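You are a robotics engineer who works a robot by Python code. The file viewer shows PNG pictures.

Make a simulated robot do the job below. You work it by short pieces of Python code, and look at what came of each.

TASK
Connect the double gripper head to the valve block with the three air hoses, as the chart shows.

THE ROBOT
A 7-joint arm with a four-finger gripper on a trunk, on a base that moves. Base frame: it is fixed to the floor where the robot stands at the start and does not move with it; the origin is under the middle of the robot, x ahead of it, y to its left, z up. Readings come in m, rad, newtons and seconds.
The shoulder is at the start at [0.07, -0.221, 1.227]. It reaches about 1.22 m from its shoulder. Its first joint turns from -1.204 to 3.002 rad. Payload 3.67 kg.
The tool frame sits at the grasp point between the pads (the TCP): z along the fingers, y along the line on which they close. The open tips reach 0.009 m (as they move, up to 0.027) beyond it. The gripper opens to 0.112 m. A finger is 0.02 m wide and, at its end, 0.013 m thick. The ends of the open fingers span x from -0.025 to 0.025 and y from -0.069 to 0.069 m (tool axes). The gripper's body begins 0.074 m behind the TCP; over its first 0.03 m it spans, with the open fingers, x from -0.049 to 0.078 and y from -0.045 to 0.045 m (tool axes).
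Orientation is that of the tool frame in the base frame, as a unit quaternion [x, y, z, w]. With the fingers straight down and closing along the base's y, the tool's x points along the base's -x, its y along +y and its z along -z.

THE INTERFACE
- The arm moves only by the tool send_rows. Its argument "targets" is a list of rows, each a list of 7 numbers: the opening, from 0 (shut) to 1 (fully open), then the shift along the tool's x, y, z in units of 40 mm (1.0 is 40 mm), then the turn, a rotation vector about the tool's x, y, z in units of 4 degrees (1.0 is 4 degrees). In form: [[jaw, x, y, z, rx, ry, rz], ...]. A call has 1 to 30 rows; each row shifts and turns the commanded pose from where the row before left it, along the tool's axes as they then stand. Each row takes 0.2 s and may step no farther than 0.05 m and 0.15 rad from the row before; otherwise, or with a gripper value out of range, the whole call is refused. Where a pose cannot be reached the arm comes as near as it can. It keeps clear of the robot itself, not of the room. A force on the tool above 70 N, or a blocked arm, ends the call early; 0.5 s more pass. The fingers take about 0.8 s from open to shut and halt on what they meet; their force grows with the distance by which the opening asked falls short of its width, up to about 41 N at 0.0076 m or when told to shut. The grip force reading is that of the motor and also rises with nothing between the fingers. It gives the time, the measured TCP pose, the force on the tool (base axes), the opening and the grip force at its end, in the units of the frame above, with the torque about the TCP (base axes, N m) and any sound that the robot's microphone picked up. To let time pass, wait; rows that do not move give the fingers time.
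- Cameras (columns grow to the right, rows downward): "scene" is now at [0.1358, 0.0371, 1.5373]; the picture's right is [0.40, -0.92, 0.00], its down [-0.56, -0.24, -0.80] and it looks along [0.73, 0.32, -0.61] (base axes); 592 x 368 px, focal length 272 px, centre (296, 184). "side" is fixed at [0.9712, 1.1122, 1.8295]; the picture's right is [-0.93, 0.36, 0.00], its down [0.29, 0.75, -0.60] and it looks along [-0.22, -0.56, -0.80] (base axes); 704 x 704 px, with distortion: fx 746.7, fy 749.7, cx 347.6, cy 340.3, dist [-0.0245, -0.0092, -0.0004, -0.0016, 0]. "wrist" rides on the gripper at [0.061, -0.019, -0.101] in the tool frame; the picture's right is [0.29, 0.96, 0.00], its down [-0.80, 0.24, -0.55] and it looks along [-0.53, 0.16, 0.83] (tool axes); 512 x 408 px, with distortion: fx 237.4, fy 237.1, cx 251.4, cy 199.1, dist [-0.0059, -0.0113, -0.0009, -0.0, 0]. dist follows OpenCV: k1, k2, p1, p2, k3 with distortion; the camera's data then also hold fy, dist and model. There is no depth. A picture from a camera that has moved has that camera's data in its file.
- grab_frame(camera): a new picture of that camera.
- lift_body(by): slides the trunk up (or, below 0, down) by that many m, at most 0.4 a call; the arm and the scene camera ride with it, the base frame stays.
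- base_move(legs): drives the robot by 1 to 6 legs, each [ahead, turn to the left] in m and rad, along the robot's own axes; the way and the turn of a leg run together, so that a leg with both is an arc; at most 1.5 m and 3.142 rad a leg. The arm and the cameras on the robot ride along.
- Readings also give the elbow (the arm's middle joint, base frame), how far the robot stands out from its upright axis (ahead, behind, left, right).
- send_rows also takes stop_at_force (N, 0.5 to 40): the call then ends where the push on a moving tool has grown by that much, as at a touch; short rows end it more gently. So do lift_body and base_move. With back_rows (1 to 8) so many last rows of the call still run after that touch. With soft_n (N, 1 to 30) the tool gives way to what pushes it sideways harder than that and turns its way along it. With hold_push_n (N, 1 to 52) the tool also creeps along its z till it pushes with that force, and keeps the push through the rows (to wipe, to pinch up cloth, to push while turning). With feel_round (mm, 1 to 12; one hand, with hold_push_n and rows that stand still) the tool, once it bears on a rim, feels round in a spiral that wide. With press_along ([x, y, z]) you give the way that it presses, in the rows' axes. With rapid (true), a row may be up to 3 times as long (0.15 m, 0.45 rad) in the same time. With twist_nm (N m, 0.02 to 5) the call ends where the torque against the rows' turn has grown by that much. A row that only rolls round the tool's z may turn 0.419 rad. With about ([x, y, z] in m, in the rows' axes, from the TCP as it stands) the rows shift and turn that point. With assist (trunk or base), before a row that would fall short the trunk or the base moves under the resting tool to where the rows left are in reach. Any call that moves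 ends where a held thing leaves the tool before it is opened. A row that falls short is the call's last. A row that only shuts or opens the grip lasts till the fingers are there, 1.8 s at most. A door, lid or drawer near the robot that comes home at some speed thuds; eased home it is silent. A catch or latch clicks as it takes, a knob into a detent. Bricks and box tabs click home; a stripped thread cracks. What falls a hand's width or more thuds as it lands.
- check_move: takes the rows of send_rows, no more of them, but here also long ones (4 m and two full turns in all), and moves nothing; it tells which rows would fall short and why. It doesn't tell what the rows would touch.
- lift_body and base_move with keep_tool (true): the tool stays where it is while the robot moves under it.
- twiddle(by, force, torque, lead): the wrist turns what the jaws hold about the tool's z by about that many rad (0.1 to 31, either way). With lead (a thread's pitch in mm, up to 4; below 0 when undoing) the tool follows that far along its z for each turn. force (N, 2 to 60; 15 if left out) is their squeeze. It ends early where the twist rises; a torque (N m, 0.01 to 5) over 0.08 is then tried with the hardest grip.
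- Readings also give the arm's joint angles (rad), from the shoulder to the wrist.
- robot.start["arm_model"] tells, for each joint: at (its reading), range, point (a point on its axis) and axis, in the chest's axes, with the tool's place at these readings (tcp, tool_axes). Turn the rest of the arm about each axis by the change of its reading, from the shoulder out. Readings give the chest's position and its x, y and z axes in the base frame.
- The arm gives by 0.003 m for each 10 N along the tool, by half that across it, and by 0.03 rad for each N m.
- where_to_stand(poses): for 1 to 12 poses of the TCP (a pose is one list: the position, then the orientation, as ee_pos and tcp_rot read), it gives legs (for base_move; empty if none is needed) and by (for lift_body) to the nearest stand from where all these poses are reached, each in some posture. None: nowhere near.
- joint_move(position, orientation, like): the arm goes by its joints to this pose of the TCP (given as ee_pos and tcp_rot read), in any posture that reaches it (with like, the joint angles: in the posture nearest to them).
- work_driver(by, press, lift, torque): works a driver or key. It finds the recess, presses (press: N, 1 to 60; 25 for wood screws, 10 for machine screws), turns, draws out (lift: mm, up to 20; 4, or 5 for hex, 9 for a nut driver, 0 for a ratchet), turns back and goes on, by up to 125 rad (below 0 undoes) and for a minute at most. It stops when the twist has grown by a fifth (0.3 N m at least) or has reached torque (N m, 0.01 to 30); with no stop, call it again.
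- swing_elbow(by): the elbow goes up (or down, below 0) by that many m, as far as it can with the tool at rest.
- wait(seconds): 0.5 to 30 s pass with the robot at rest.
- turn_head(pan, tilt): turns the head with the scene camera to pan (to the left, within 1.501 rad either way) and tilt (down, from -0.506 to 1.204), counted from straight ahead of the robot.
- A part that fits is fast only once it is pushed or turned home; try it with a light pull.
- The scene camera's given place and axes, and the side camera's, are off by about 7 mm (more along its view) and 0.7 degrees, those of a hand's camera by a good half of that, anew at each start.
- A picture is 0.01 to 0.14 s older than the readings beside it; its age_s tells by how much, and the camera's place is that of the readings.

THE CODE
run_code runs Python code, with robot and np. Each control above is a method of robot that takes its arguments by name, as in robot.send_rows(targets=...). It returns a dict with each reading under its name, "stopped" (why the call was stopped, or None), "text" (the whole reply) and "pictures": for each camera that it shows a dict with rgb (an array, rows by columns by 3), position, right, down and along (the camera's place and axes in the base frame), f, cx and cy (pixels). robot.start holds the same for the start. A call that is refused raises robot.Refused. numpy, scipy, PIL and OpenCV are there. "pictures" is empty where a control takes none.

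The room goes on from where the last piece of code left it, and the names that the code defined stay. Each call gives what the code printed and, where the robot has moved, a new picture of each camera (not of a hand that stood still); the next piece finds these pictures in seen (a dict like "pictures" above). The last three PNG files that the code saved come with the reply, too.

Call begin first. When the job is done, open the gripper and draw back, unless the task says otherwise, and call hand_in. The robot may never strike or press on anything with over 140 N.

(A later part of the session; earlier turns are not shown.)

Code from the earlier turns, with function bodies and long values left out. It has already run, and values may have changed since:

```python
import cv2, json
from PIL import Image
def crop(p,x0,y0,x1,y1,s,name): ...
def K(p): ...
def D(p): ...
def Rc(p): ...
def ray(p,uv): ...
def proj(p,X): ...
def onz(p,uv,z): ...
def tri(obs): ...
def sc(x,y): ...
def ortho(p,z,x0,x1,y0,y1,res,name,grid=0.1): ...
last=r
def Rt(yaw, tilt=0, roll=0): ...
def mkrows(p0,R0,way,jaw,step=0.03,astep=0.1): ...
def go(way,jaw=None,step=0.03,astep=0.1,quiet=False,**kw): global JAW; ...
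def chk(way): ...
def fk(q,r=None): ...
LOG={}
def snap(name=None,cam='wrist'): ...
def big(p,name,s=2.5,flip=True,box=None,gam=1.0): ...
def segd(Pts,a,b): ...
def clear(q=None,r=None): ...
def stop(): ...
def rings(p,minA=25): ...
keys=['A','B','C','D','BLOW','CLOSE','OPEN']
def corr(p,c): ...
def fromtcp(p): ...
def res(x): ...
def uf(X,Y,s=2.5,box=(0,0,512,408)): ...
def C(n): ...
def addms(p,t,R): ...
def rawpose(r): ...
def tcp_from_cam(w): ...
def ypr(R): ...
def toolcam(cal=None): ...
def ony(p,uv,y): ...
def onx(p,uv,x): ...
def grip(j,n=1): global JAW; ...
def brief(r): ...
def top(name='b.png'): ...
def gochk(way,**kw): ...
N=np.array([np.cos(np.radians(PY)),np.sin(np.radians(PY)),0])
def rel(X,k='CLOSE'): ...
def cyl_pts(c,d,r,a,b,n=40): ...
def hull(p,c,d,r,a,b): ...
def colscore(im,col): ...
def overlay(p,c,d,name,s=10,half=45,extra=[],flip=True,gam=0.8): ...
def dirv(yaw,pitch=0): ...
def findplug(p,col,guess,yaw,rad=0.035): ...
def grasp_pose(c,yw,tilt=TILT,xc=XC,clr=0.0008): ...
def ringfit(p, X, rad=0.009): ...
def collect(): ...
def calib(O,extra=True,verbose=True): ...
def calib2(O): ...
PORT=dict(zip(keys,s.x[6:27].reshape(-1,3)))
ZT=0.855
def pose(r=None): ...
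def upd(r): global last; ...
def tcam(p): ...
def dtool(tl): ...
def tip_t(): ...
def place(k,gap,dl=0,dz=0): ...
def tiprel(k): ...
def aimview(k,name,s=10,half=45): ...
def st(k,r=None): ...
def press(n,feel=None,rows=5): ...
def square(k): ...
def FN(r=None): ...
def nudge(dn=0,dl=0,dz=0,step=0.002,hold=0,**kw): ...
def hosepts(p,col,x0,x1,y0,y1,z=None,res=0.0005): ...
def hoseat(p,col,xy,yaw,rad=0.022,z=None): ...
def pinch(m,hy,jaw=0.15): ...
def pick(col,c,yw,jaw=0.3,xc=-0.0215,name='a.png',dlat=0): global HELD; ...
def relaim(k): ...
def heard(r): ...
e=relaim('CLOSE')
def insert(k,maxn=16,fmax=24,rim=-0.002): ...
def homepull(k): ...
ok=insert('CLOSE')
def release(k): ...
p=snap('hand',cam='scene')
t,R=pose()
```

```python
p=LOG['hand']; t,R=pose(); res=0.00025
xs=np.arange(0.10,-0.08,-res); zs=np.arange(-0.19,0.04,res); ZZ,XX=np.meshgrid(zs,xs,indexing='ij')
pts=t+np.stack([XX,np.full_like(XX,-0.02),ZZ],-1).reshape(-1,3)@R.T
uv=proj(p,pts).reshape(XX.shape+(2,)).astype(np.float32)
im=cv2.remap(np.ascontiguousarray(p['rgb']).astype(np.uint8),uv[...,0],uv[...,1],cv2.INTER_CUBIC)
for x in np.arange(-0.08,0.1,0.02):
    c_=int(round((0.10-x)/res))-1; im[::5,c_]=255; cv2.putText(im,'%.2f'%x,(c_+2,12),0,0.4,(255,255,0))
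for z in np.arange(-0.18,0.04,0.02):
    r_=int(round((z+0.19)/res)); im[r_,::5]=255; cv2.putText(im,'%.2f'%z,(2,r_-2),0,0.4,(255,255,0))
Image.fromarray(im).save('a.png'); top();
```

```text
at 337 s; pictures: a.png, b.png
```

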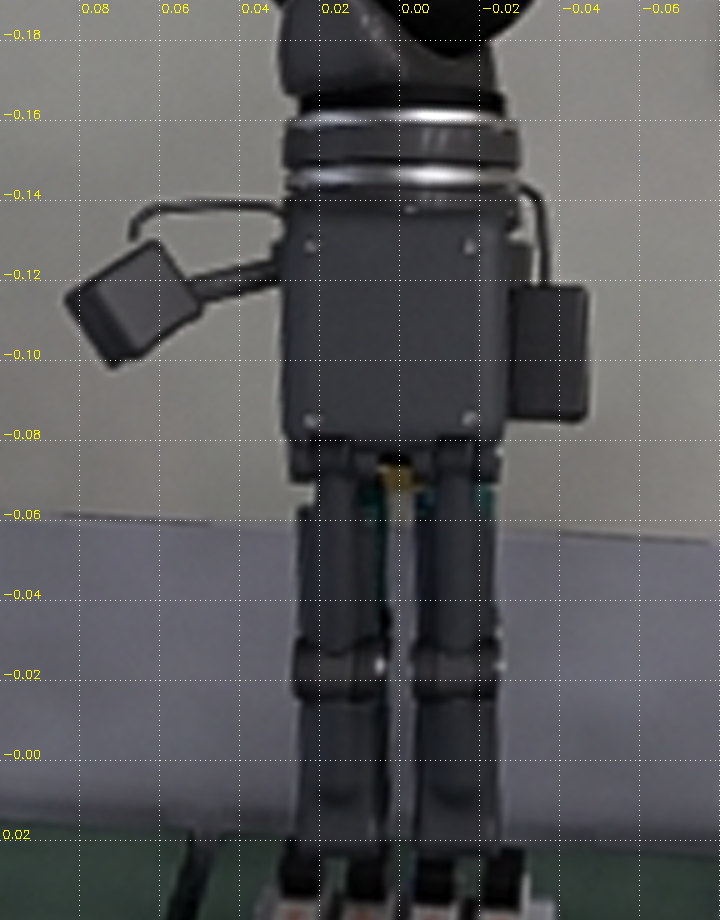

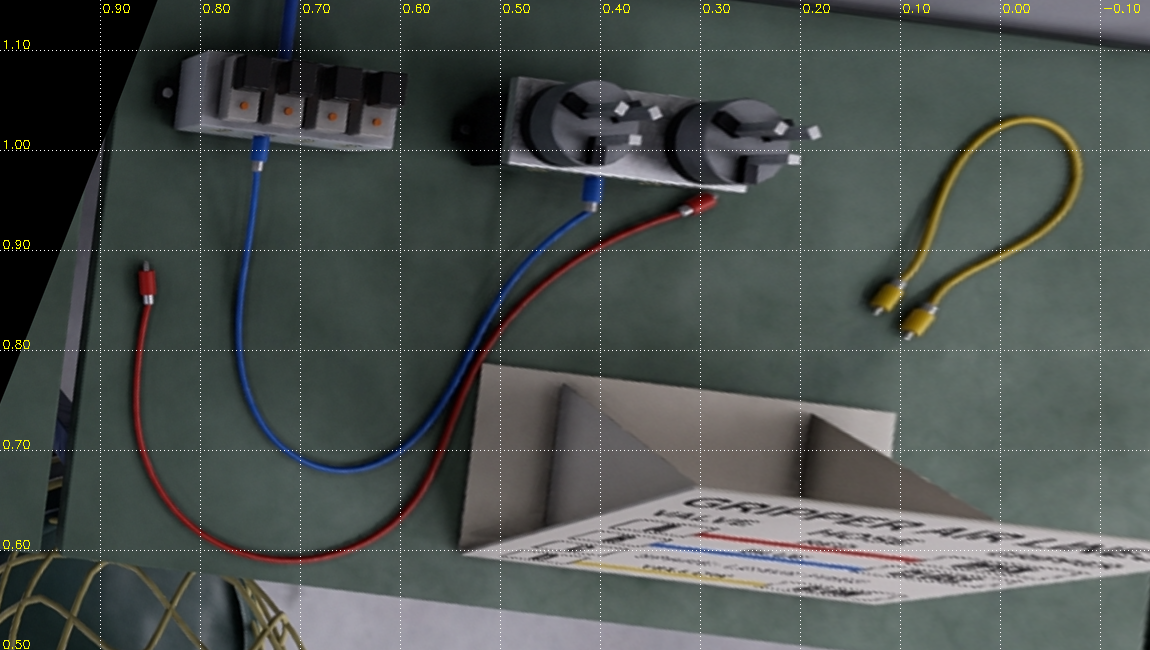

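```python
r=gochk([(np.array([0.78,0.80,1.20]),Rt(-40,0)),(np.array([0.84,0.845,1.05]),Rt(0,4))],jaw=0.35); print(clear(),last['elbow'],last['joint angles'])
r=gochk([(np.array([0.84,0.845,0.925]),Rt(0,4))]); print(clear(),last['elbow'],last['joint angles'])
p=snap('r3'); c,yw=findplug(C(p),'red',(0.865,0.845),2); overlay(C(p),c,dirv(yw),'a.png')
```

```text
t 342.0 p [0.8405 0.8455 1.0534] ytr [-0.07  4.32 -0.13] F [-0.5, 0.6, 0.2] T [0.01, 0.0, 0.0] w 0.0396 g 0.1 stop None
  off by 0.0034 m 0.3 deg
{'upper': np.float64(0.326), 'fore': np.float64(0.251), 'hand': np.float64(0.275), 'cam': np.float64(0.272)} [0.7246, 0.4519, 1.5277] [1.908, 0.11, 0.986, 1.765, 1.758, 0.986, -1.679]
t 343.4 p [0.8391 0.8449 0.9237] ytr [-0.2   4.06 -0.11] F [0.9, -0.1, -0.4] T [0.03, 0.05, 0.01] w 0.0396 g 0.0 stop None
{'upper': np.float64(0.254), 'fore': np.float64(0.172), 'hand': np.float64(0.273), 'cam': np.float64(0.271)} [0.7436, 0.4789, 1.4442] [1.751, 0.049, 0.885, 1.679, 1.621, 0.883, -1.623]
plug [861.1318 849.2536   4.5271   7.5254] rms 0.20683520927291374
at 343 s; pictures: scene, wrist, side, a.png
```

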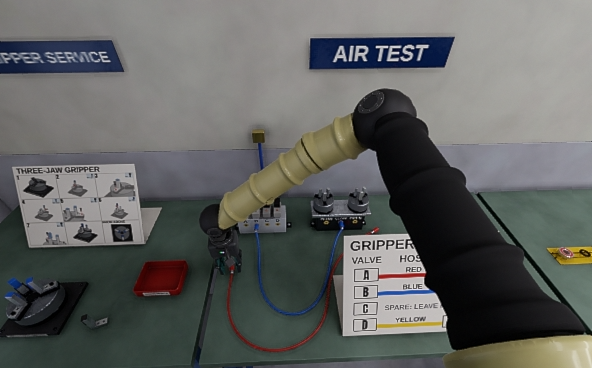

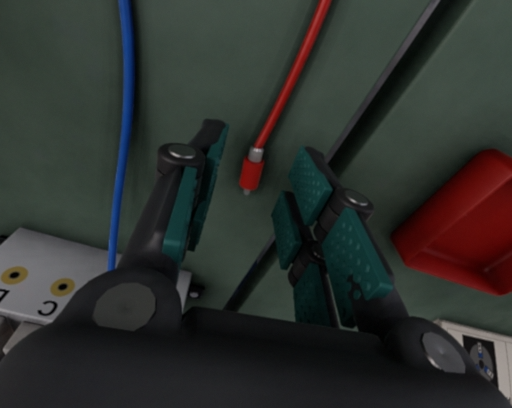

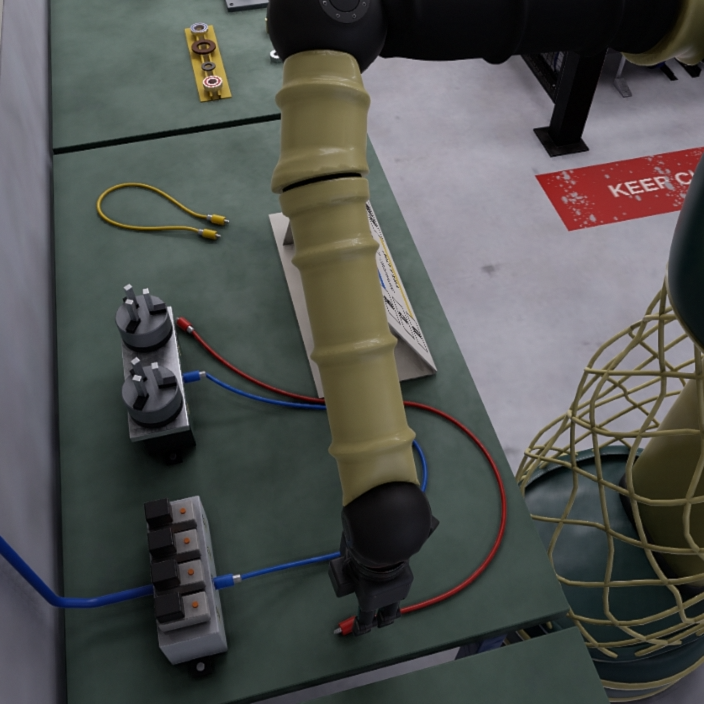

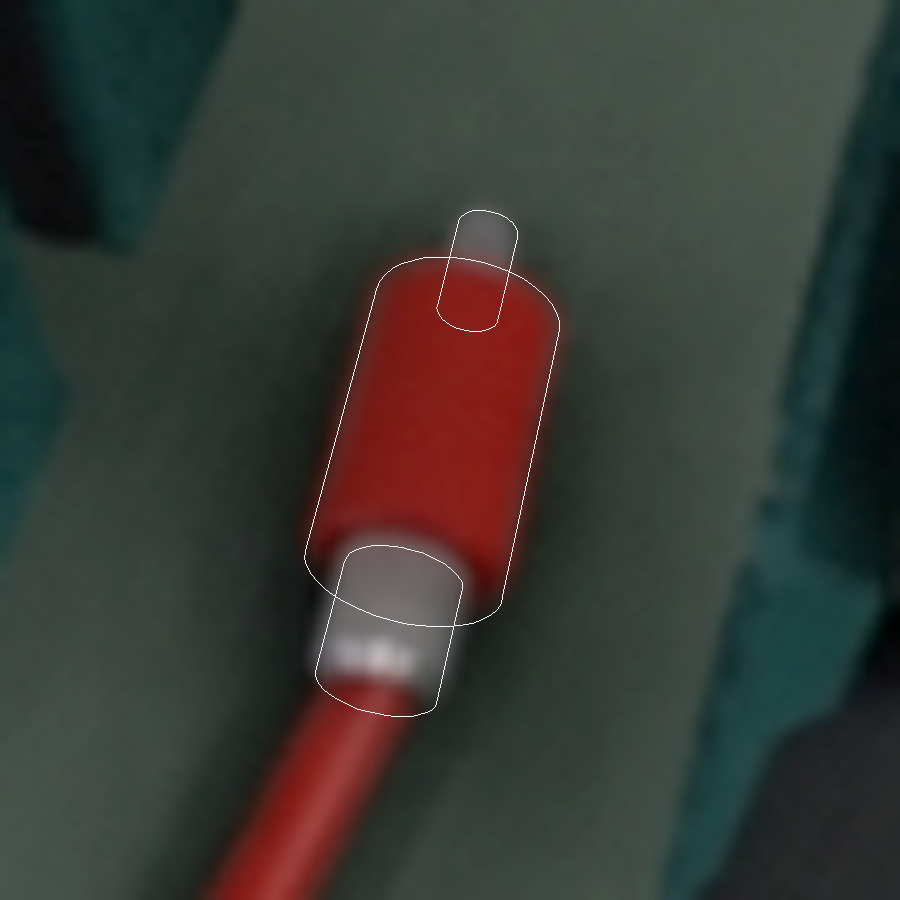

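```python
r=upd(robot.swing_elbow(by=0.07)); print(clear(),r['elbow'],r['joint angles'])
pick('red',c,3,jaw=0.28)
```

```text
{'upper': np.float64(0.319), 'fore': np.float64(0.217), 'hand': np.float64(0.272), 'cam': np.float64(0.271)} [0.7301, 0.5529, 1.5147] [1.904, -0.103, 0.679, 1.679, 1.864, 0.653, -1.688]
t 345.5 p [0.8391 0.8498 0.8972] ytr [ 2.97  4.02 -0.08] F [0.1, 1.1, -0.8] T [0.01, 0.0, 0.0] w 0.0315 g 0.0 stop None
plug [862.6418 850.0894   5.0414   7.5512] rms 0.2512964145428274
t 347.7 p [0.8397 0.8475 0.8788] ytr [ 2.91  4.09 -0.12] F [0.2, -1.1, 1.3] T [-0.01, 0.01, 0.0] w 0.0315 g 0.2 stop stopped in row 7: the force on the tool changed by as much as was asked; the commanded pose now lies on the row's line, as far along as the tool got
t 348.2 p [0.8398 0.8475 0.8787] ytr [ 2.91  4.09 -0.1 ] F [0.5, -0.5, 0.0] T [-0.01, -0.02, 0.0] w 0.0149 g 41.0 stop None ('mean force', [-0.37, 0.03, 0.41])
in hand [-0.0218  0.0014  0.0179]
t 349.7 p [0.8386 0.8471 0.9198] ytr [ 2.89  4.1  -0.08] F [-0.9, -0.1, -0.6] T [0.02, 0.01, -0.01] w 0.0149 g 40.8 stop None
{'c': array([-0.0218,  0.    ,  0.0179]), 'tl': np.float64(4.09)} {'upper': np.float64(0.31), 'fore': np.float64(0.213), 'hand': np.float64(0.274), 'cam': np.float64(0.27)}
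at 350 s; pictures: scene, wrist, side, a.png
```

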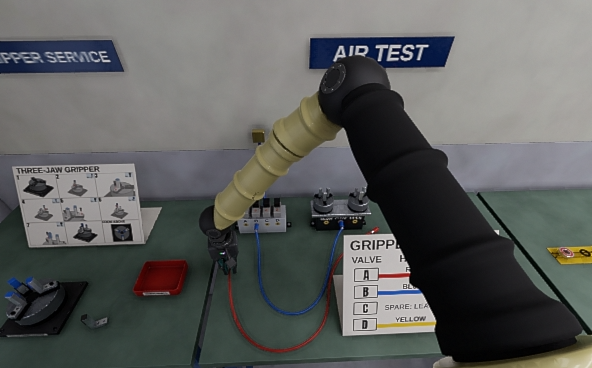

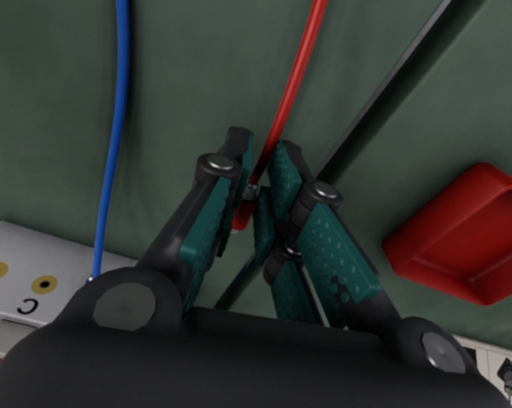

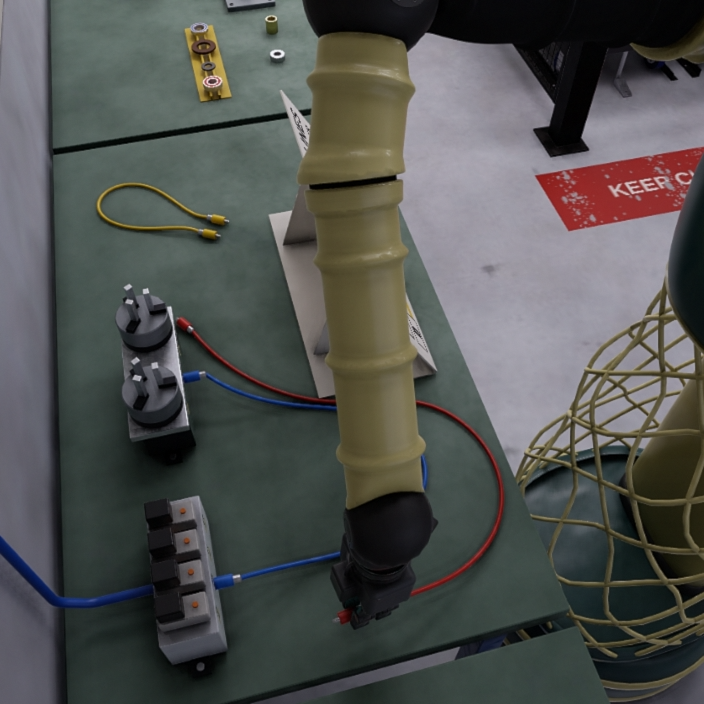

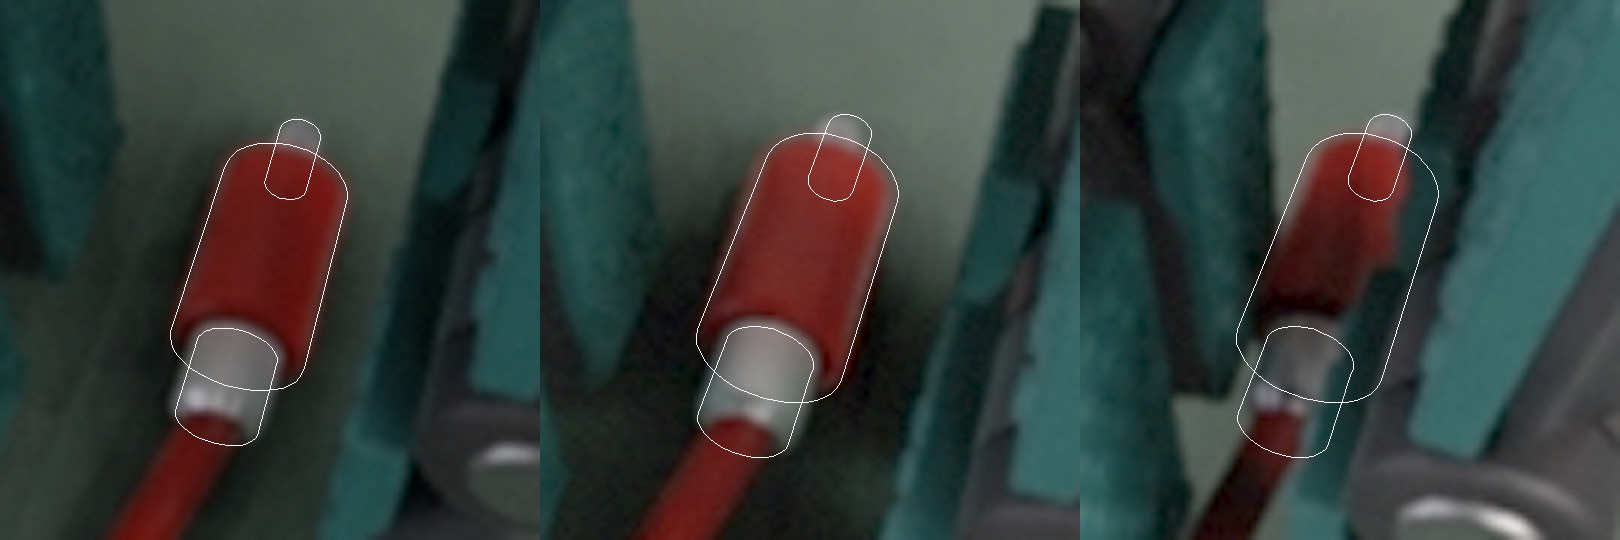

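```python
def approach(k,dz=0.0012):
    r=gochk([place(k,0.035,0,dz)],step=0.012); a=aimview(k,None,half=70,s=6); print(clear())
    r=go([place(k,0.012,0,dz)],step=0.008); b=aimview(k,None,half=70,s=6); print(clear())
    Image.fromarray(np.hstack([a,b])).save('a.png')
approach('A')
```

```text
t 351.8 p [0.9371 0.8025 0.9173] ytr [-5.83  3.7   0.24] F [0.2, 0.9, -0.1] T [0.0, 0.0, 0.01] w 0.0149 g 40.6 stop None
  off by 0.0037 m 0.7 deg
  seen C offset mm [ 0.   -0.28  0.91]
  seen D offset mm [-0.    0.03  0.93]
  tip rel mm [-32.7    0.67  -1.85]
{'upper': np.float64(0.278), 'fore': np.float64(0.187), 'hand': np.float64(0.271), 'cam': np.float64(0.272)}
t 352.9 p [0.9579 0.8017 0.9216] ytr [-6.61  4.19  0.22] F [-0.5, -0.2, 0.3] T [-0.01, 0.0, -0.01] w 0.0149 g 40.7 stop None
  seen C offset mm [0.   1.45 1.19]
  seen D offset mm [0.   1.95 1.24]
  tip rel mm [-11.85   1.55   2.9 ]
{'upper': np.float64(0.272), 'fore': np.float64(0.189), 'hand': np.float64(0.28), 'cam': np.float64(0.28)}
at 353 s; pictures: scene, wrist, side, a.png
```

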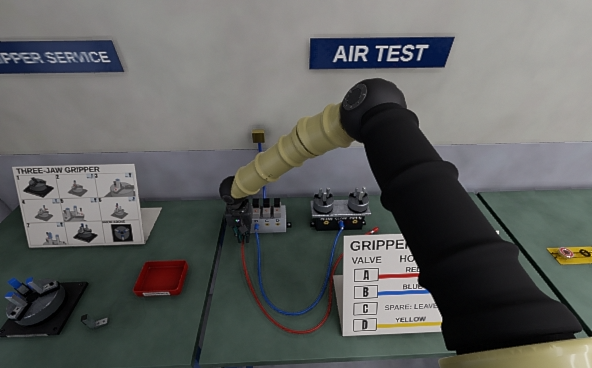

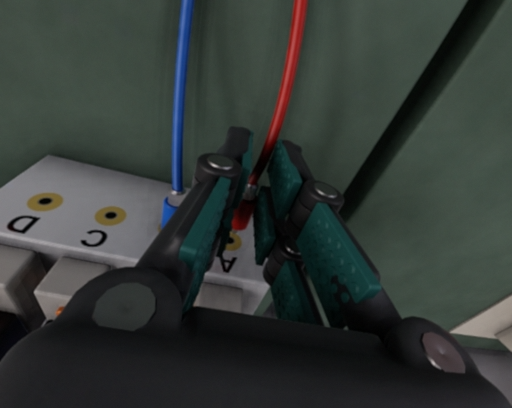

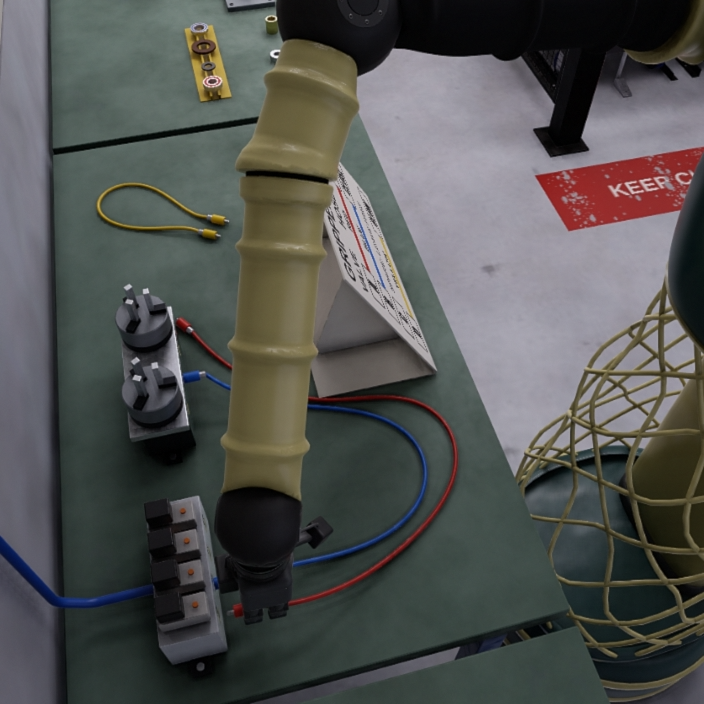

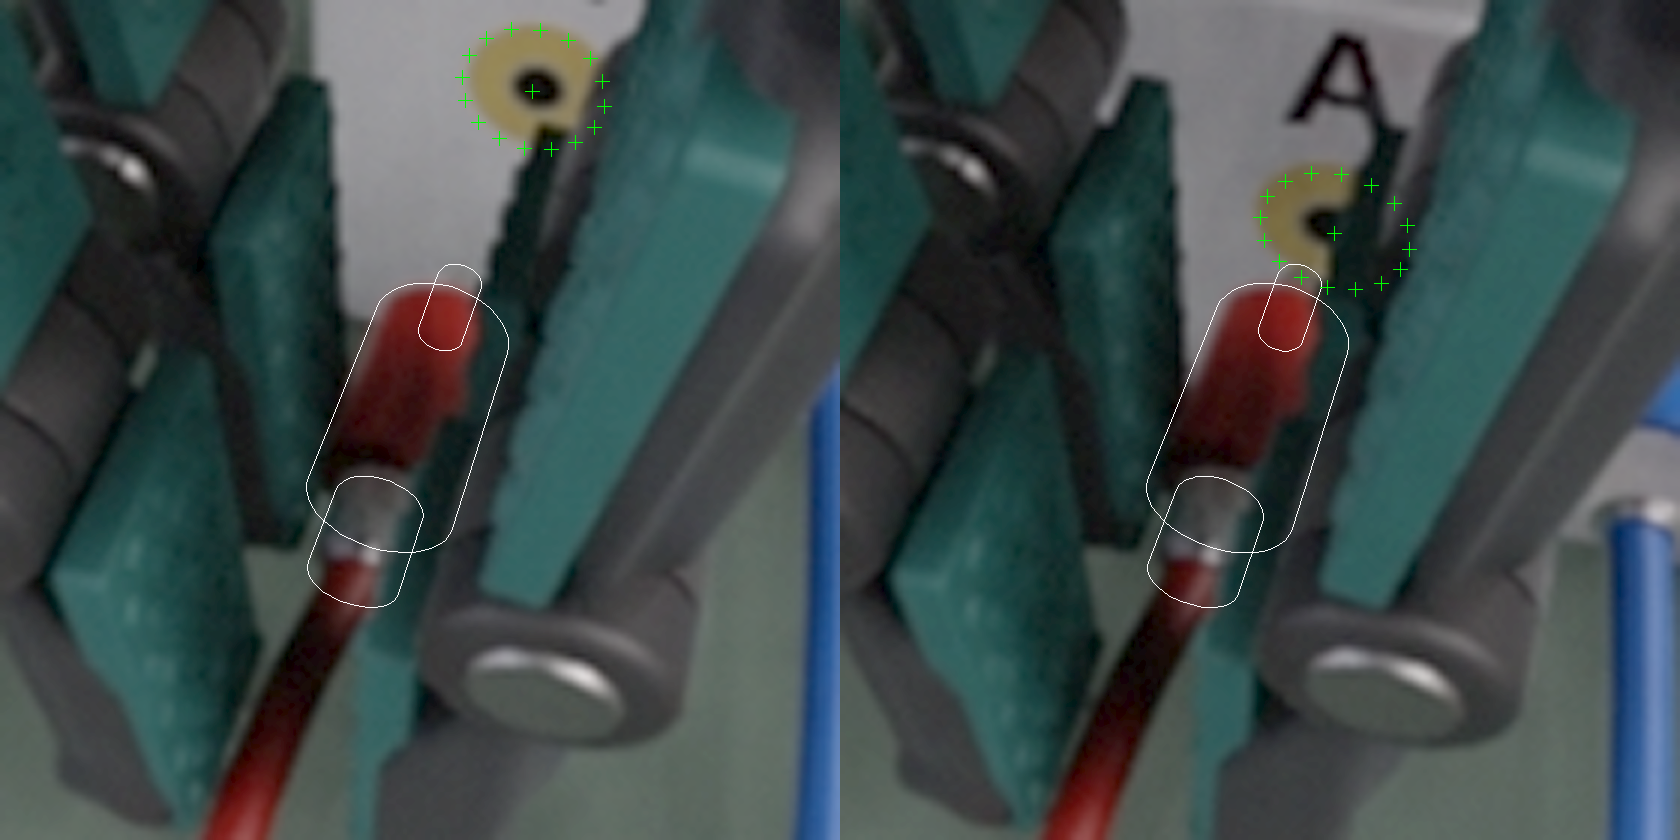

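```python
def final(k):
    e=relaim(k)
    nudge(0.005,-0.0003-e[1],0.7*(0.001-e[2]),hold=2); e=relaim(k); st(k)
    nudge(0.001,0.7*(-0.0003-e[1]),0.4*(0.001-e[2]),hold=2); e=relaim(k); st(k)
    ok=insert(k,26)
    return ok and homepull(k)
ok=final('A'); print(ok)
aimview('A','a.png');
```

```text
aim mm [-11.85  -0.14   1.7 ] 2
  aim mm [-7.96  0.68  2.92] 2
t 354.0 tip [-8.   0.7  3.1] F nlz [ 0.1 -0.1 -0.9] T [-0.01, 0.02, 0.02] w 0.0149 stop 
  aim mm [-7.38 -0.43  1.7 ] 2
t 354.9 tip [-7.4 -0.4  1.5] F nlz [ 0.4 -0.1 -0.2] T [0.02, 0.01, 0.03] w 0.0149 stop 
t 355.7 tip [-7.5  0.2  3. ] F nlz [ 0.2  0.3 -0. ] T [-0.01, -0.03, -0.01] w 0.0149 stop 
t 356.6 tip [-5.4  0.9  0.9] F nlz [-0.1 -0.1 -0.2] T [0.02, -0.03, 0.03] w 0.0149 stop 
t 357.5 tip [-4.9  0.8  1.7] F nlz [ 0.2 -0.1 -0.1] T [0.01, -0.01, 0.02] w 0.0149 stop 
t 358.4 tip [-3.7  0.3  1.5] F nlz [-0.1  0.1 -0.2] T [0.03, 0.02, -0.02] w 0.0149 stop 
t 359.3 tip [-3.1 -0.7  2.2] F nlz [-0.8 -0.2 -0.3] T [0.03, 0.02, -0.03] w 0.0149 stop 
t 360.2 tip [-1.4  0.9  2.2] F nlz [-2.7  0.   0.7] T [0.0, 0.05, 0.05] w 0.0149 stop 
t 361.1 tip [-1.8  1.7  1.5] F nlz [-4.3  0.8  0.7] T [0.01, 0.03, 0.01] w 0.0149 stop 
t 362.0 tip [-0.  -0.5  2.2] F nlz [-5.6  0.8  0.9] T [0.0, 0.08, -0.02] w 0.0149 stop 
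t 362.9 tip [-0.1 -0.1  2.4] F nlz [-7.1  0.9  0.9] T [0.02, 0.12, 0.03] w 0.0149 stop 
t 363.8 tip [ 0.2 -0.2  2.3] F nlz [-8.3  0.8  1.1] T [0.04, 0.1, 0.03] w 0.0149 stop 
t 364.7 tip [0.4 0.1 2.7] F nlz [-10.3   0.8   1.1] T [0.06, 0.11, 0.01] w 0.0149 stop 
t 365.6 tip [0.4 0.1 2.7] F nlz [-10.3   0.6   1.1] T [0.03, 0.1, 0.02] w 0.0149 stop 
t 366.5 tip [1.2 0.5 2.1] F nlz [-12.9  -1.1   1.8] T [0.0, 0.21, -0.03] w 0.0149 stop 
t 367.4 tip [ 2.  -0.5  2.7] F nlz [-13.7  -1.8   1.4] T [-0.04, 0.24, -0.11] w 0.0149 stop 
t 368.3 tip [1.9 0.4 3.3] F nlz [-15.5  -0.6   1.2] T [-0.01, 0.26, -0.02] w 0.0149 stop 
t 369.2 tip [ 4.  -1.2  2.8] F nlz [-12.4   0.4  -1.1] T [0.05, 0.29, -0.02] w 0.0149 stop  ('heard', 'snap')
t 370.1 tip [6.  0.2 3. ] F nlz [-11.9   0.4  -0.8] T [0.05, 0.29, 0.03] w 0.0149 stop 
t 371.0 tip [6.7 0.5 1.6] F nlz [-13.8  -2.9  -1. ] T [-0.01, 0.31, -0.07] w 0.0149 stop 
t 371.9 tip [6.7 0.6 1.6] F nlz [-16.5  -3.5  -0.1] T [-0.03, 0.32, -0.13] w 0.0149 stop 
t 372.8 tip [ 5.7 -0.   3. ] F nlz [-10.3  -1.5  -0.9] T [-0.01, 0.27, -0.03] w 0.0149 stop 
t 373.7 tip [6.3 0.4 2.3] F nlz [-3.9  0.2 -1.2] T [0.05, 0.19, -0.01] w 0.0149 stop 
t 374.6 tip [6.3 0.4 2.3] F nlz [-2.8  0.4 -1.7] T [0.04, 0.2, 0.04] w 0.0149 stop 
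t 375.5 tip [7.3 0.  2.1] F nlz [-0.4  2.5 -1.8] T [0.05, 0.11, 0.15] w 0.0149 stop 
t 376.4 tip [6.8 0.3 3.1] F nlz [ 3.8  1.4 -2.3] T [0.07, 0.04, 0.08] w 0.0149 stop 
t 377.3 tip [5.9 0.9 3.3] F nlz [ 6.6  0.5 -2.7] T [0.05, 0.01, 0.07] w 0.0149 stop 
holds
True
  seen C offset mm [-0.    0.96  1.32]
  seen D offset mm [0.   1.12 1.34]
  tip rel mm [5.88 0.91 3.27]
at 377 s; pictures: scene, wrist, side, a.png
```

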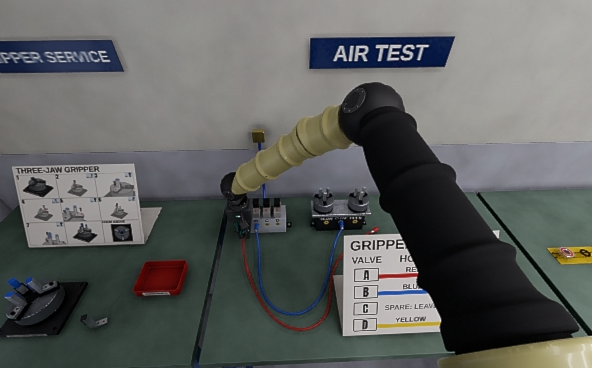

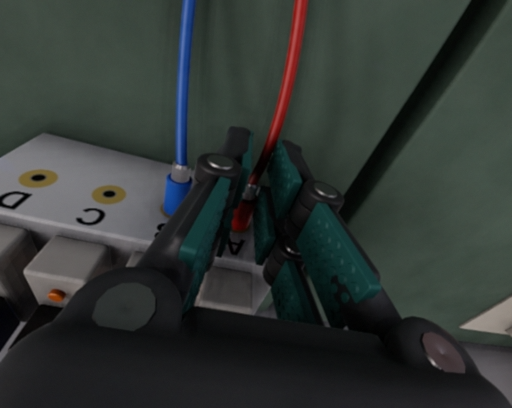

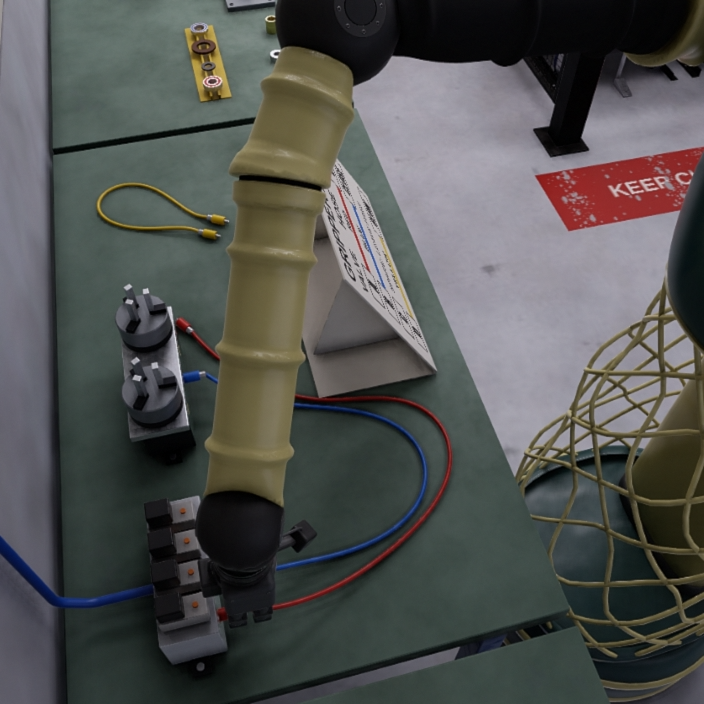

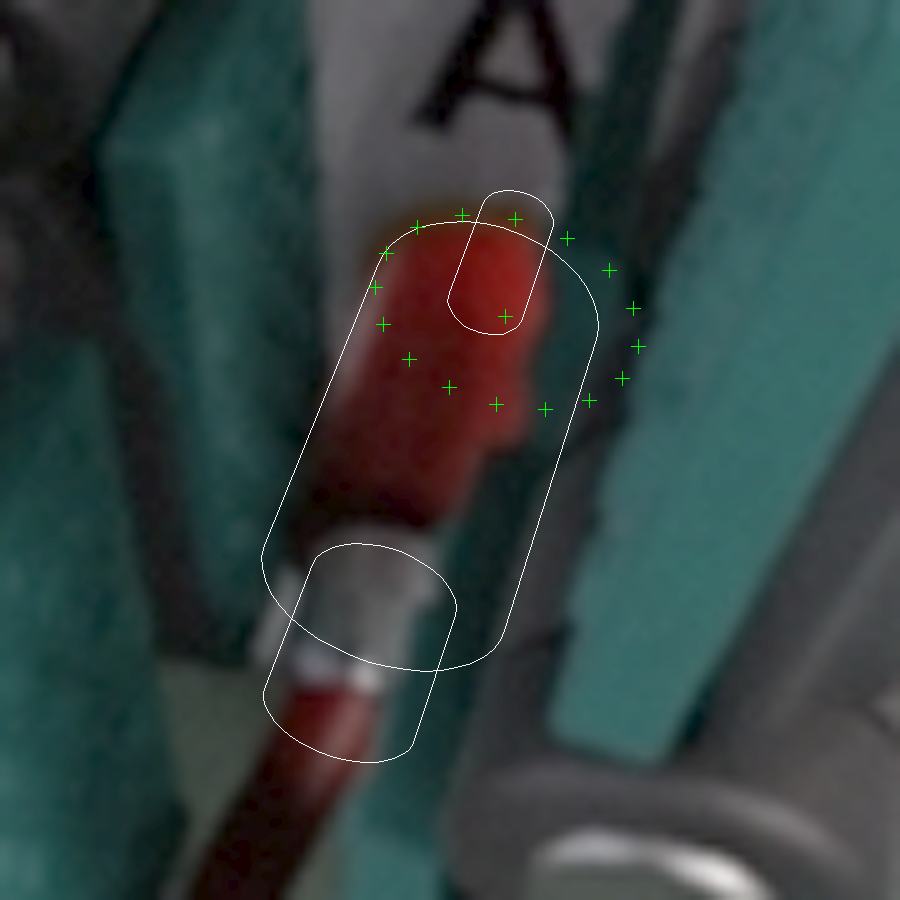

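```python
release('A')
r=gochk([(np.array([0.90,0.75,1.05]),Rt(-6,0)),(np.array([0.89,0.50,1.06]),Rt(-40,0))],jaw=0.35); print(clear(),last['elbow'],last['joint angles'])
r=upd(robot.swing_elbow(by=0.1)); print(clear(),r['elbow'],r['joint angles'])
r=gochk([(np.array([0.885,0.36,1.0]),Rt(-50,0)),(np.array([0.885,0.34,0.95]),Rt(-50,0))],jaw=0.6); print(clear(),last['elbow'],last['joint angles'])
p=snap('r4'); ortho(C(p),ZT+0.005,0.80,1.0,0.24,0.50,0.00025,'a.png',0.02);
```

```text
t 378.2 tip [5.8 0.4 1.8] F nlz [-0.   0.3 -1.5] T [0.0, 0.05, 0.02] w 0.0149 stop 
t 378.8 p [0.9764 0.7982 0.9213] ytr [-6.53  4.18  0.05] F [0.6, 0.3, 0.2] T [0.0, 0.0, -0.05] w 0.0244 g 0.0 stop None ('mean force', [-0.13, 0.15, -0.9])
t 381.5 p [0.9531 0.8012 0.9569] ytr [-6.53  4.23  0.17] F [-0.4, -0.5, 0.5] T [-0.05, 0.0, 0.01] w 0.0244 g 0.1 stop None
t 384.6 p [0.8901 0.4974 1.0618] ytr [-39.86  -0.09  -0.22] F [-0.1, -0.4, -1.0] T [0.0, 0.03, -0.02] w 0.0395 g 0.1 stop None
  off by 0.0031 m 0.3 deg
{'upper': np.float64(0.402), 'fore': np.float64(0.16), 'hand': np.float64(0.081), 'cam': np.float64(0.056)} [0.6261, 0.2648, 1.6097] [2.157, 0.466, 0.522, 1.833, 2.042, 0.794, -1.623]
{'upper': np.float64(0.442), 'fore': np.float64(0.161), 'hand': np.float64(0.083), 'cam': np.float64(0.058)} [0.6399, 0.43, 1.6885] [2.292, 0.105, 0.154, 1.833, 2.747, 0.504, -2.129]
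t 388.5 p [0.8826 0.3424 0.9501] ytr [-50.15   0.21  -0.05] F [-0.1, 0.0, 0.2] T [0.01, -0.05, -0.02] w 0.0674 g 0.1 stop None
  off by 0.0034 m 0.3 deg
{'upper': np.float64(0.386), 'fore': np.float64(0.103), 'hand': np.float64(0.09), 'cam': np.float64(0.078)} [0.6544, 0.2928, 1.5919] [2.11, 0.374, 0.106, 1.738, 2.435, 0.449, -1.941]
at 389 s; pictures: scene, wrist, side, a.png
```

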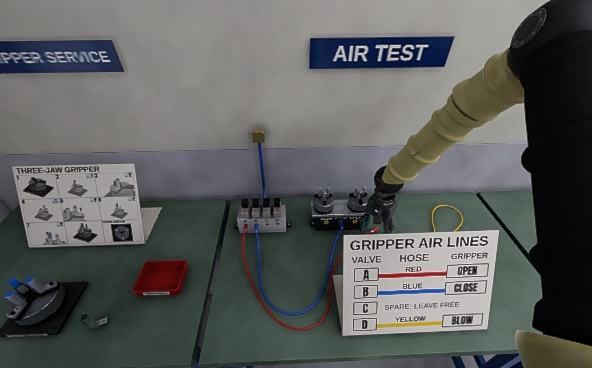

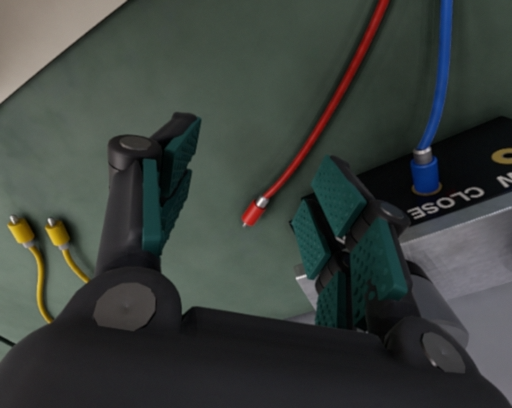

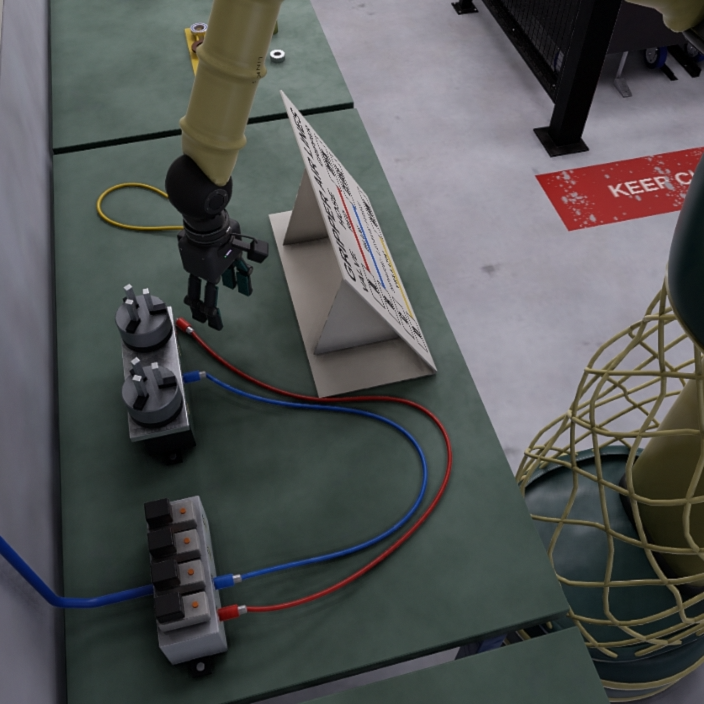

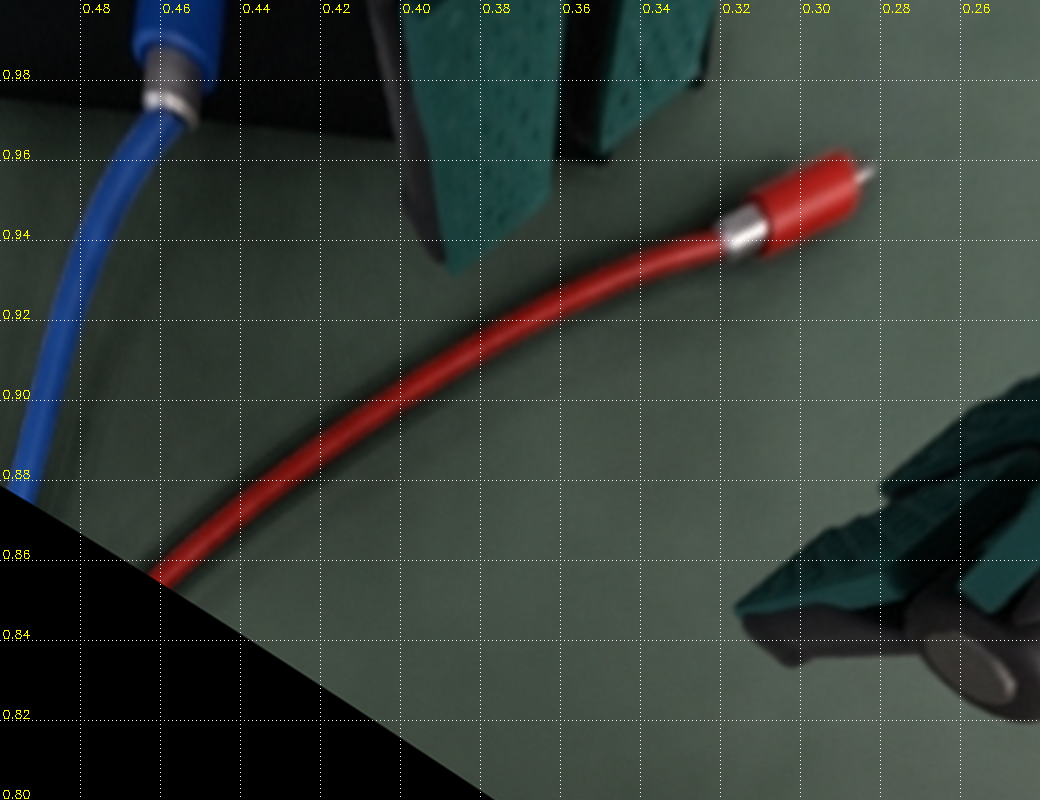

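```python
m,hy=hoseat(C('r4'),'red',(0.904,0.396),-57)
r=go((np.array([0.89,0.37,0.95]),Rt(-57,0)),jaw=0.15)
r=go((np.r_[m,0.945],Rt(hy,0)),step=0.015)
pinch(m,hy); print(clear())
r=go([(np.r_[m,0.884],Rt(hy,0)),((0.852,0.452,0.884),Rt(-58,0)),((0.85,0.455,0.880),Rt(-58,0))],step=0.008); print(clear())
```

```text
hose [0.9042 0.3962] -57.5931311462077 [0.0021 0.0126]
t 389.4 p [0.892  0.3688 0.9491] ytr [-57.12  -0.06   0.14] F [-0.1, -0.3, 0.3] T [0.02, 0.0, -0.01] w 0.0167 g 0.1 stop None
t 390.3 p [0.9036 0.3967 0.9464] ytr [-57.44   0.27  -0.3 ] F [0.3, 0.0, -0.1] T [-0.01, 0.02, -0.02] w 0.0167 g 0.1 stop None
t 391.6 p [0.9055 0.3967 0.8933] ytr [-57.49  -0.21   0.12] F [0.2, -0.1, -0.5] T [0.0, 0.01, 0.01] w 0.0167 g 0.0 stop None
t 393.1 p [0.9036 0.3951 0.8793] ytr [-57.38  -0.22   0.19] F [-0.3, 0.3, 0.1] T [0.03, 0.0, 0.0] w 0.0167 g 0.1 stop None
t 393.7 p [0.9045 0.3971 0.8795] ytr [-57.89  -0.29   0.39] F [-0.7, 0.0, 1.3] T [0.02, 0.0, -0.01] w 0.0056 g 11.2 stop None ('mean force', [0.25, -0.16, 0.12])
{'upper': np.float64(0.332), 'fore': np.float64(0.088), 'hand': np.float64(0.106), 'cam': np.float64(0.13)}
t 396.7 p [0.8482 0.4534 0.8783] ytr [-57.99   0.08  -0.04] F [0.5, 0.5, 0.7] T [-0.02, 0.05, -0.02] w 0.0054 g 17.8 stop None
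{'upper': np.float64(0.349), 'fore': np.float64(0.04), 'hand': np.float64(0.046), 'cam': np.float64(0.077)}
at 397 s; pictures: scene, wrist, side
```

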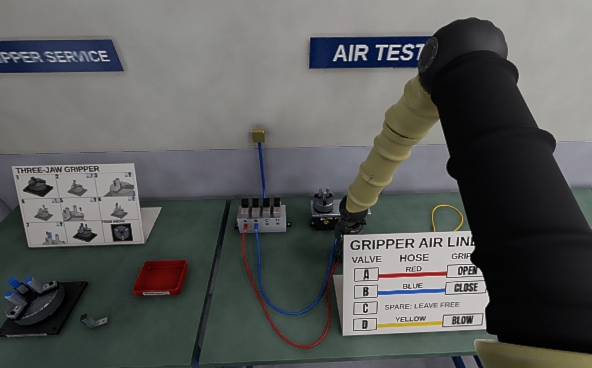

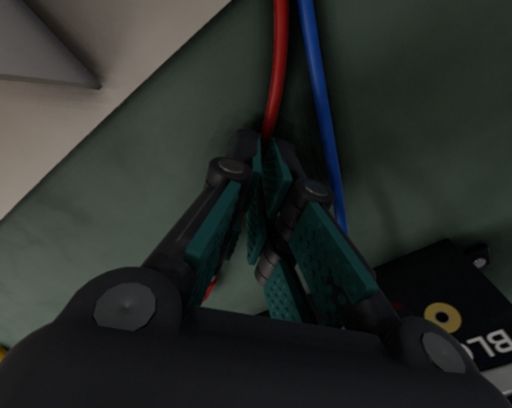

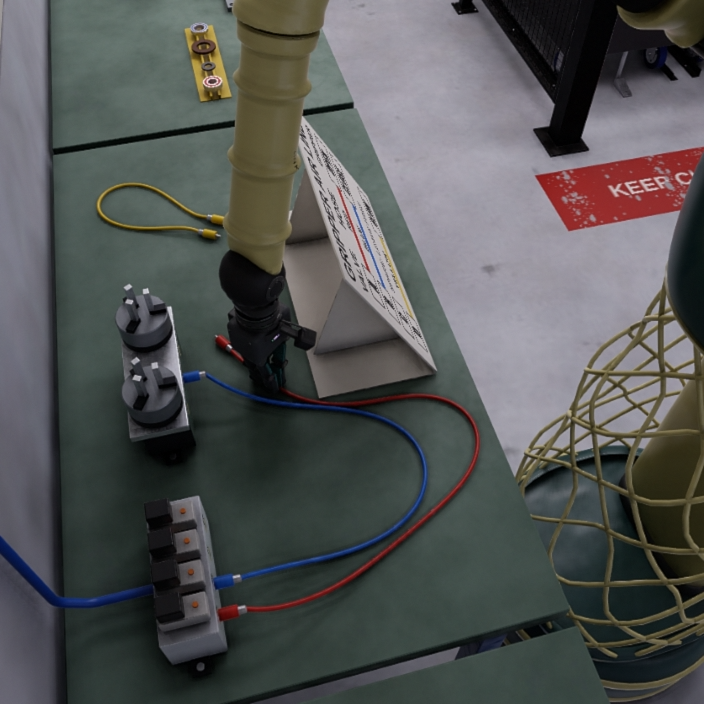

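```python
grip(0.13)
r=go(((0.855,0.45,0.915),Rt(-58,0)),step=0.008)
r=go(((0.885,0.37,0.925),Rt(-60,4)),jaw=0.45,step=0.015); print(clear())
p=snap('r5'); ortho(C(p),ZT+0.005,0.80,1.0,0.24,0.50,0.00025,'a.png',0.02);
```

```text
t 397.9 p [0.8502 0.4542 0.8796] ytr [-57.97   0.35  -0.22] F [0.3, 0.3, 0.5] T [0.01, 0.0, -0.01] w 0.0144 g 0.1 stop None ('mean force', [0.19, -0.05, 0.18])
t 399.4 p [0.8541 0.4507 0.913 ] ytr [-57.93  -0.09   0.15] F [0.1, 0.2, -0.3] T [-0.01, 0.04, -0.02] w 0.0144 g 0.2 stop None
t 401.0 p [0.885  0.3683 0.9257] ytr [-59.87   3.82  -0.13] F [0.3, 0.5, 0.8] T [0.01, 0.0, 0.01] w 0.0504 g 0.1 stop None
{'upper': np.float64(0.373), 'fore': np.float64(0.086), 'hand': np.float64(0.083), 'cam': np.float64(0.094)}
at 401 s; pictures: scene, wrist, side, a.png
```

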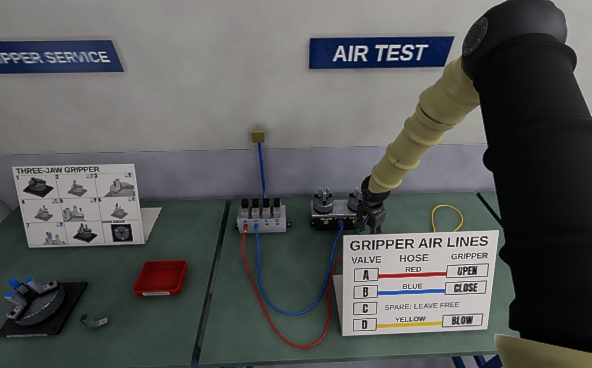

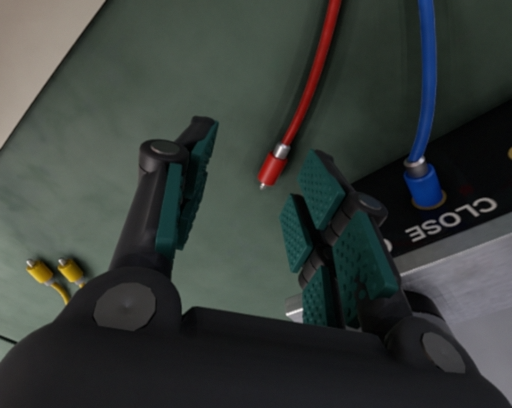

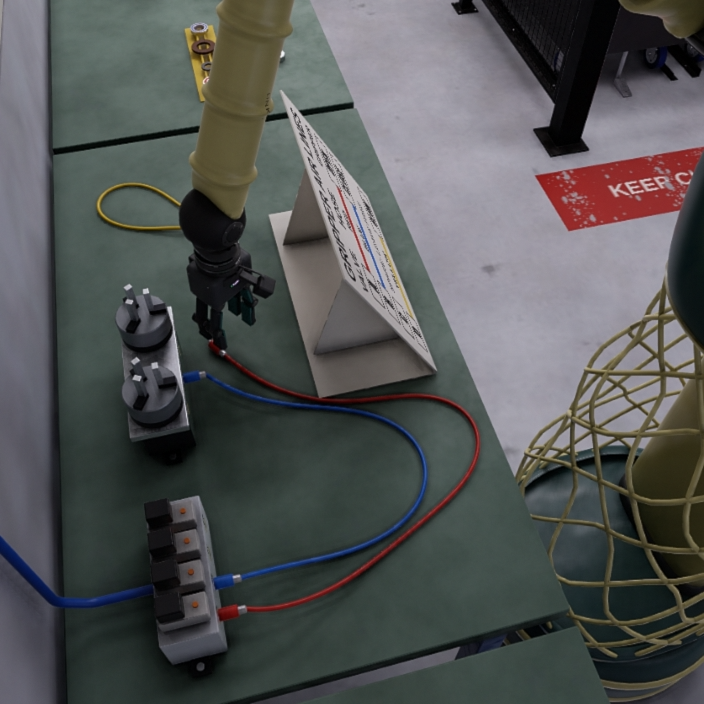

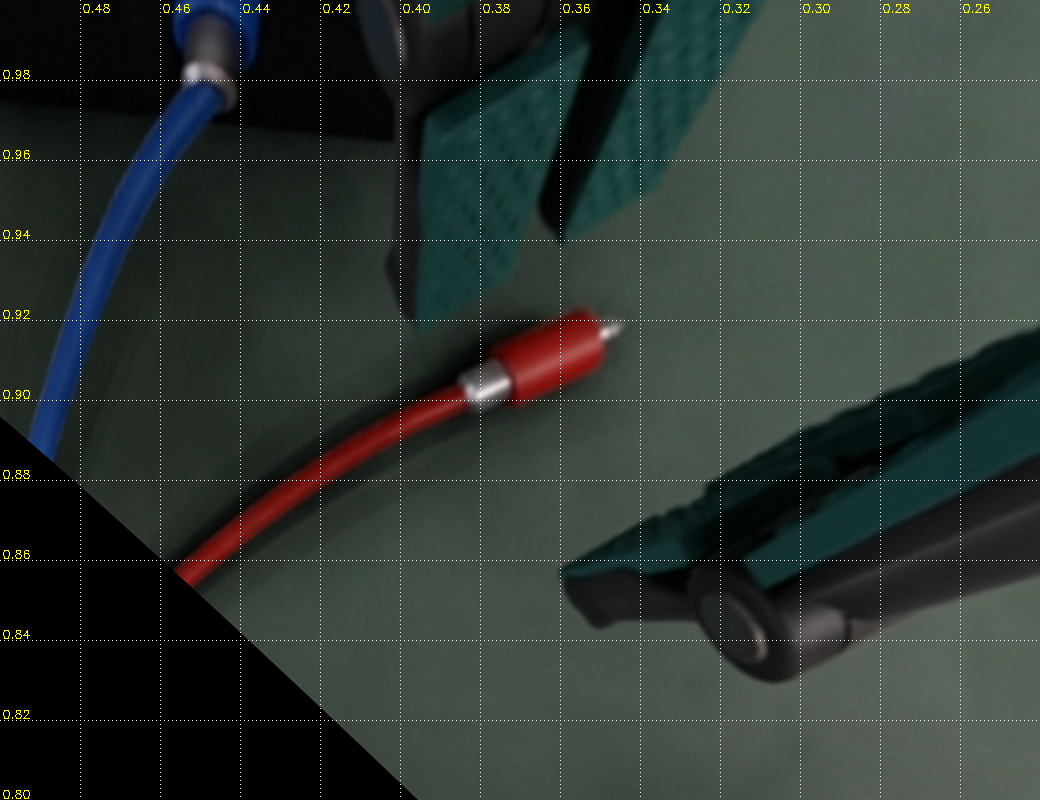

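```python
c,yw=findplug(C('r5'),'red',(0.909,0.365),-65)
grip(0.26)
pick('red',c,yw,jaw=0.26,xc=-0.022)
```

```text
plug [908.6653 365.3341 -65.7441   7.4131] rms 0.24544174367908467
t 401.7 p [0.8854 0.3685 0.926 ] ytr [-59.87   3.83  -0.13] F [0.1, 1.3, 0.2] T [0.01, -0.03, -0.02] w 0.0293 g 0.0 stop None ('mean force', [0.35, -0.51, -0.25])
t 402.7 p [0.8998 0.3869 0.8969] ytr [-65.87   4.24  -0.23] F [0.2, -0.5, -0.6] T [0.02, 0.01, 0.0] w 0.0293 g 0.1 stop None
plug [909.9005 365.4425 -65.3015   7.3883] rms 0.15927666632440923
t 404.4 p [0.9003 0.3867 0.8801] ytr [-65.89   3.8    0.21] F [0.0, 0.0, -0.3] T [-0.01, 0.01, 0.0] w 0.0293 g 0.2 stop None
t 405.1 p [0.9006 0.3868 0.8805] ytr [-65.89   3.76   0.22] F [-0.4, 0.5, 0.3] T [-0.02, -0.02, 0.01] w 0.0149 g 40.6 stop None ('mean force', [0.0, 0.03, 0.48])
in hand [-0.0221 -0.0001  0.0193]
t 406.5 p [0.8999 0.3861 0.9199] ytr [-65.74   4.17  -0.02] F [0.8, 1.4, 0.0] T [0.03, 0.04, 0.01] w 0.0149 g 40.7 stop None
{'c': array([-0.0221,  0.    ,  0.0193]), 'tl': np.float64(3.76)} {'upper': np.float64(0.366), 'fore': np.float64(0.095), 'hand': np.float64(0.096), 'cam': np.float64(0.112)}
at 406 s; pictures: scene, wrist, side, a.png
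```

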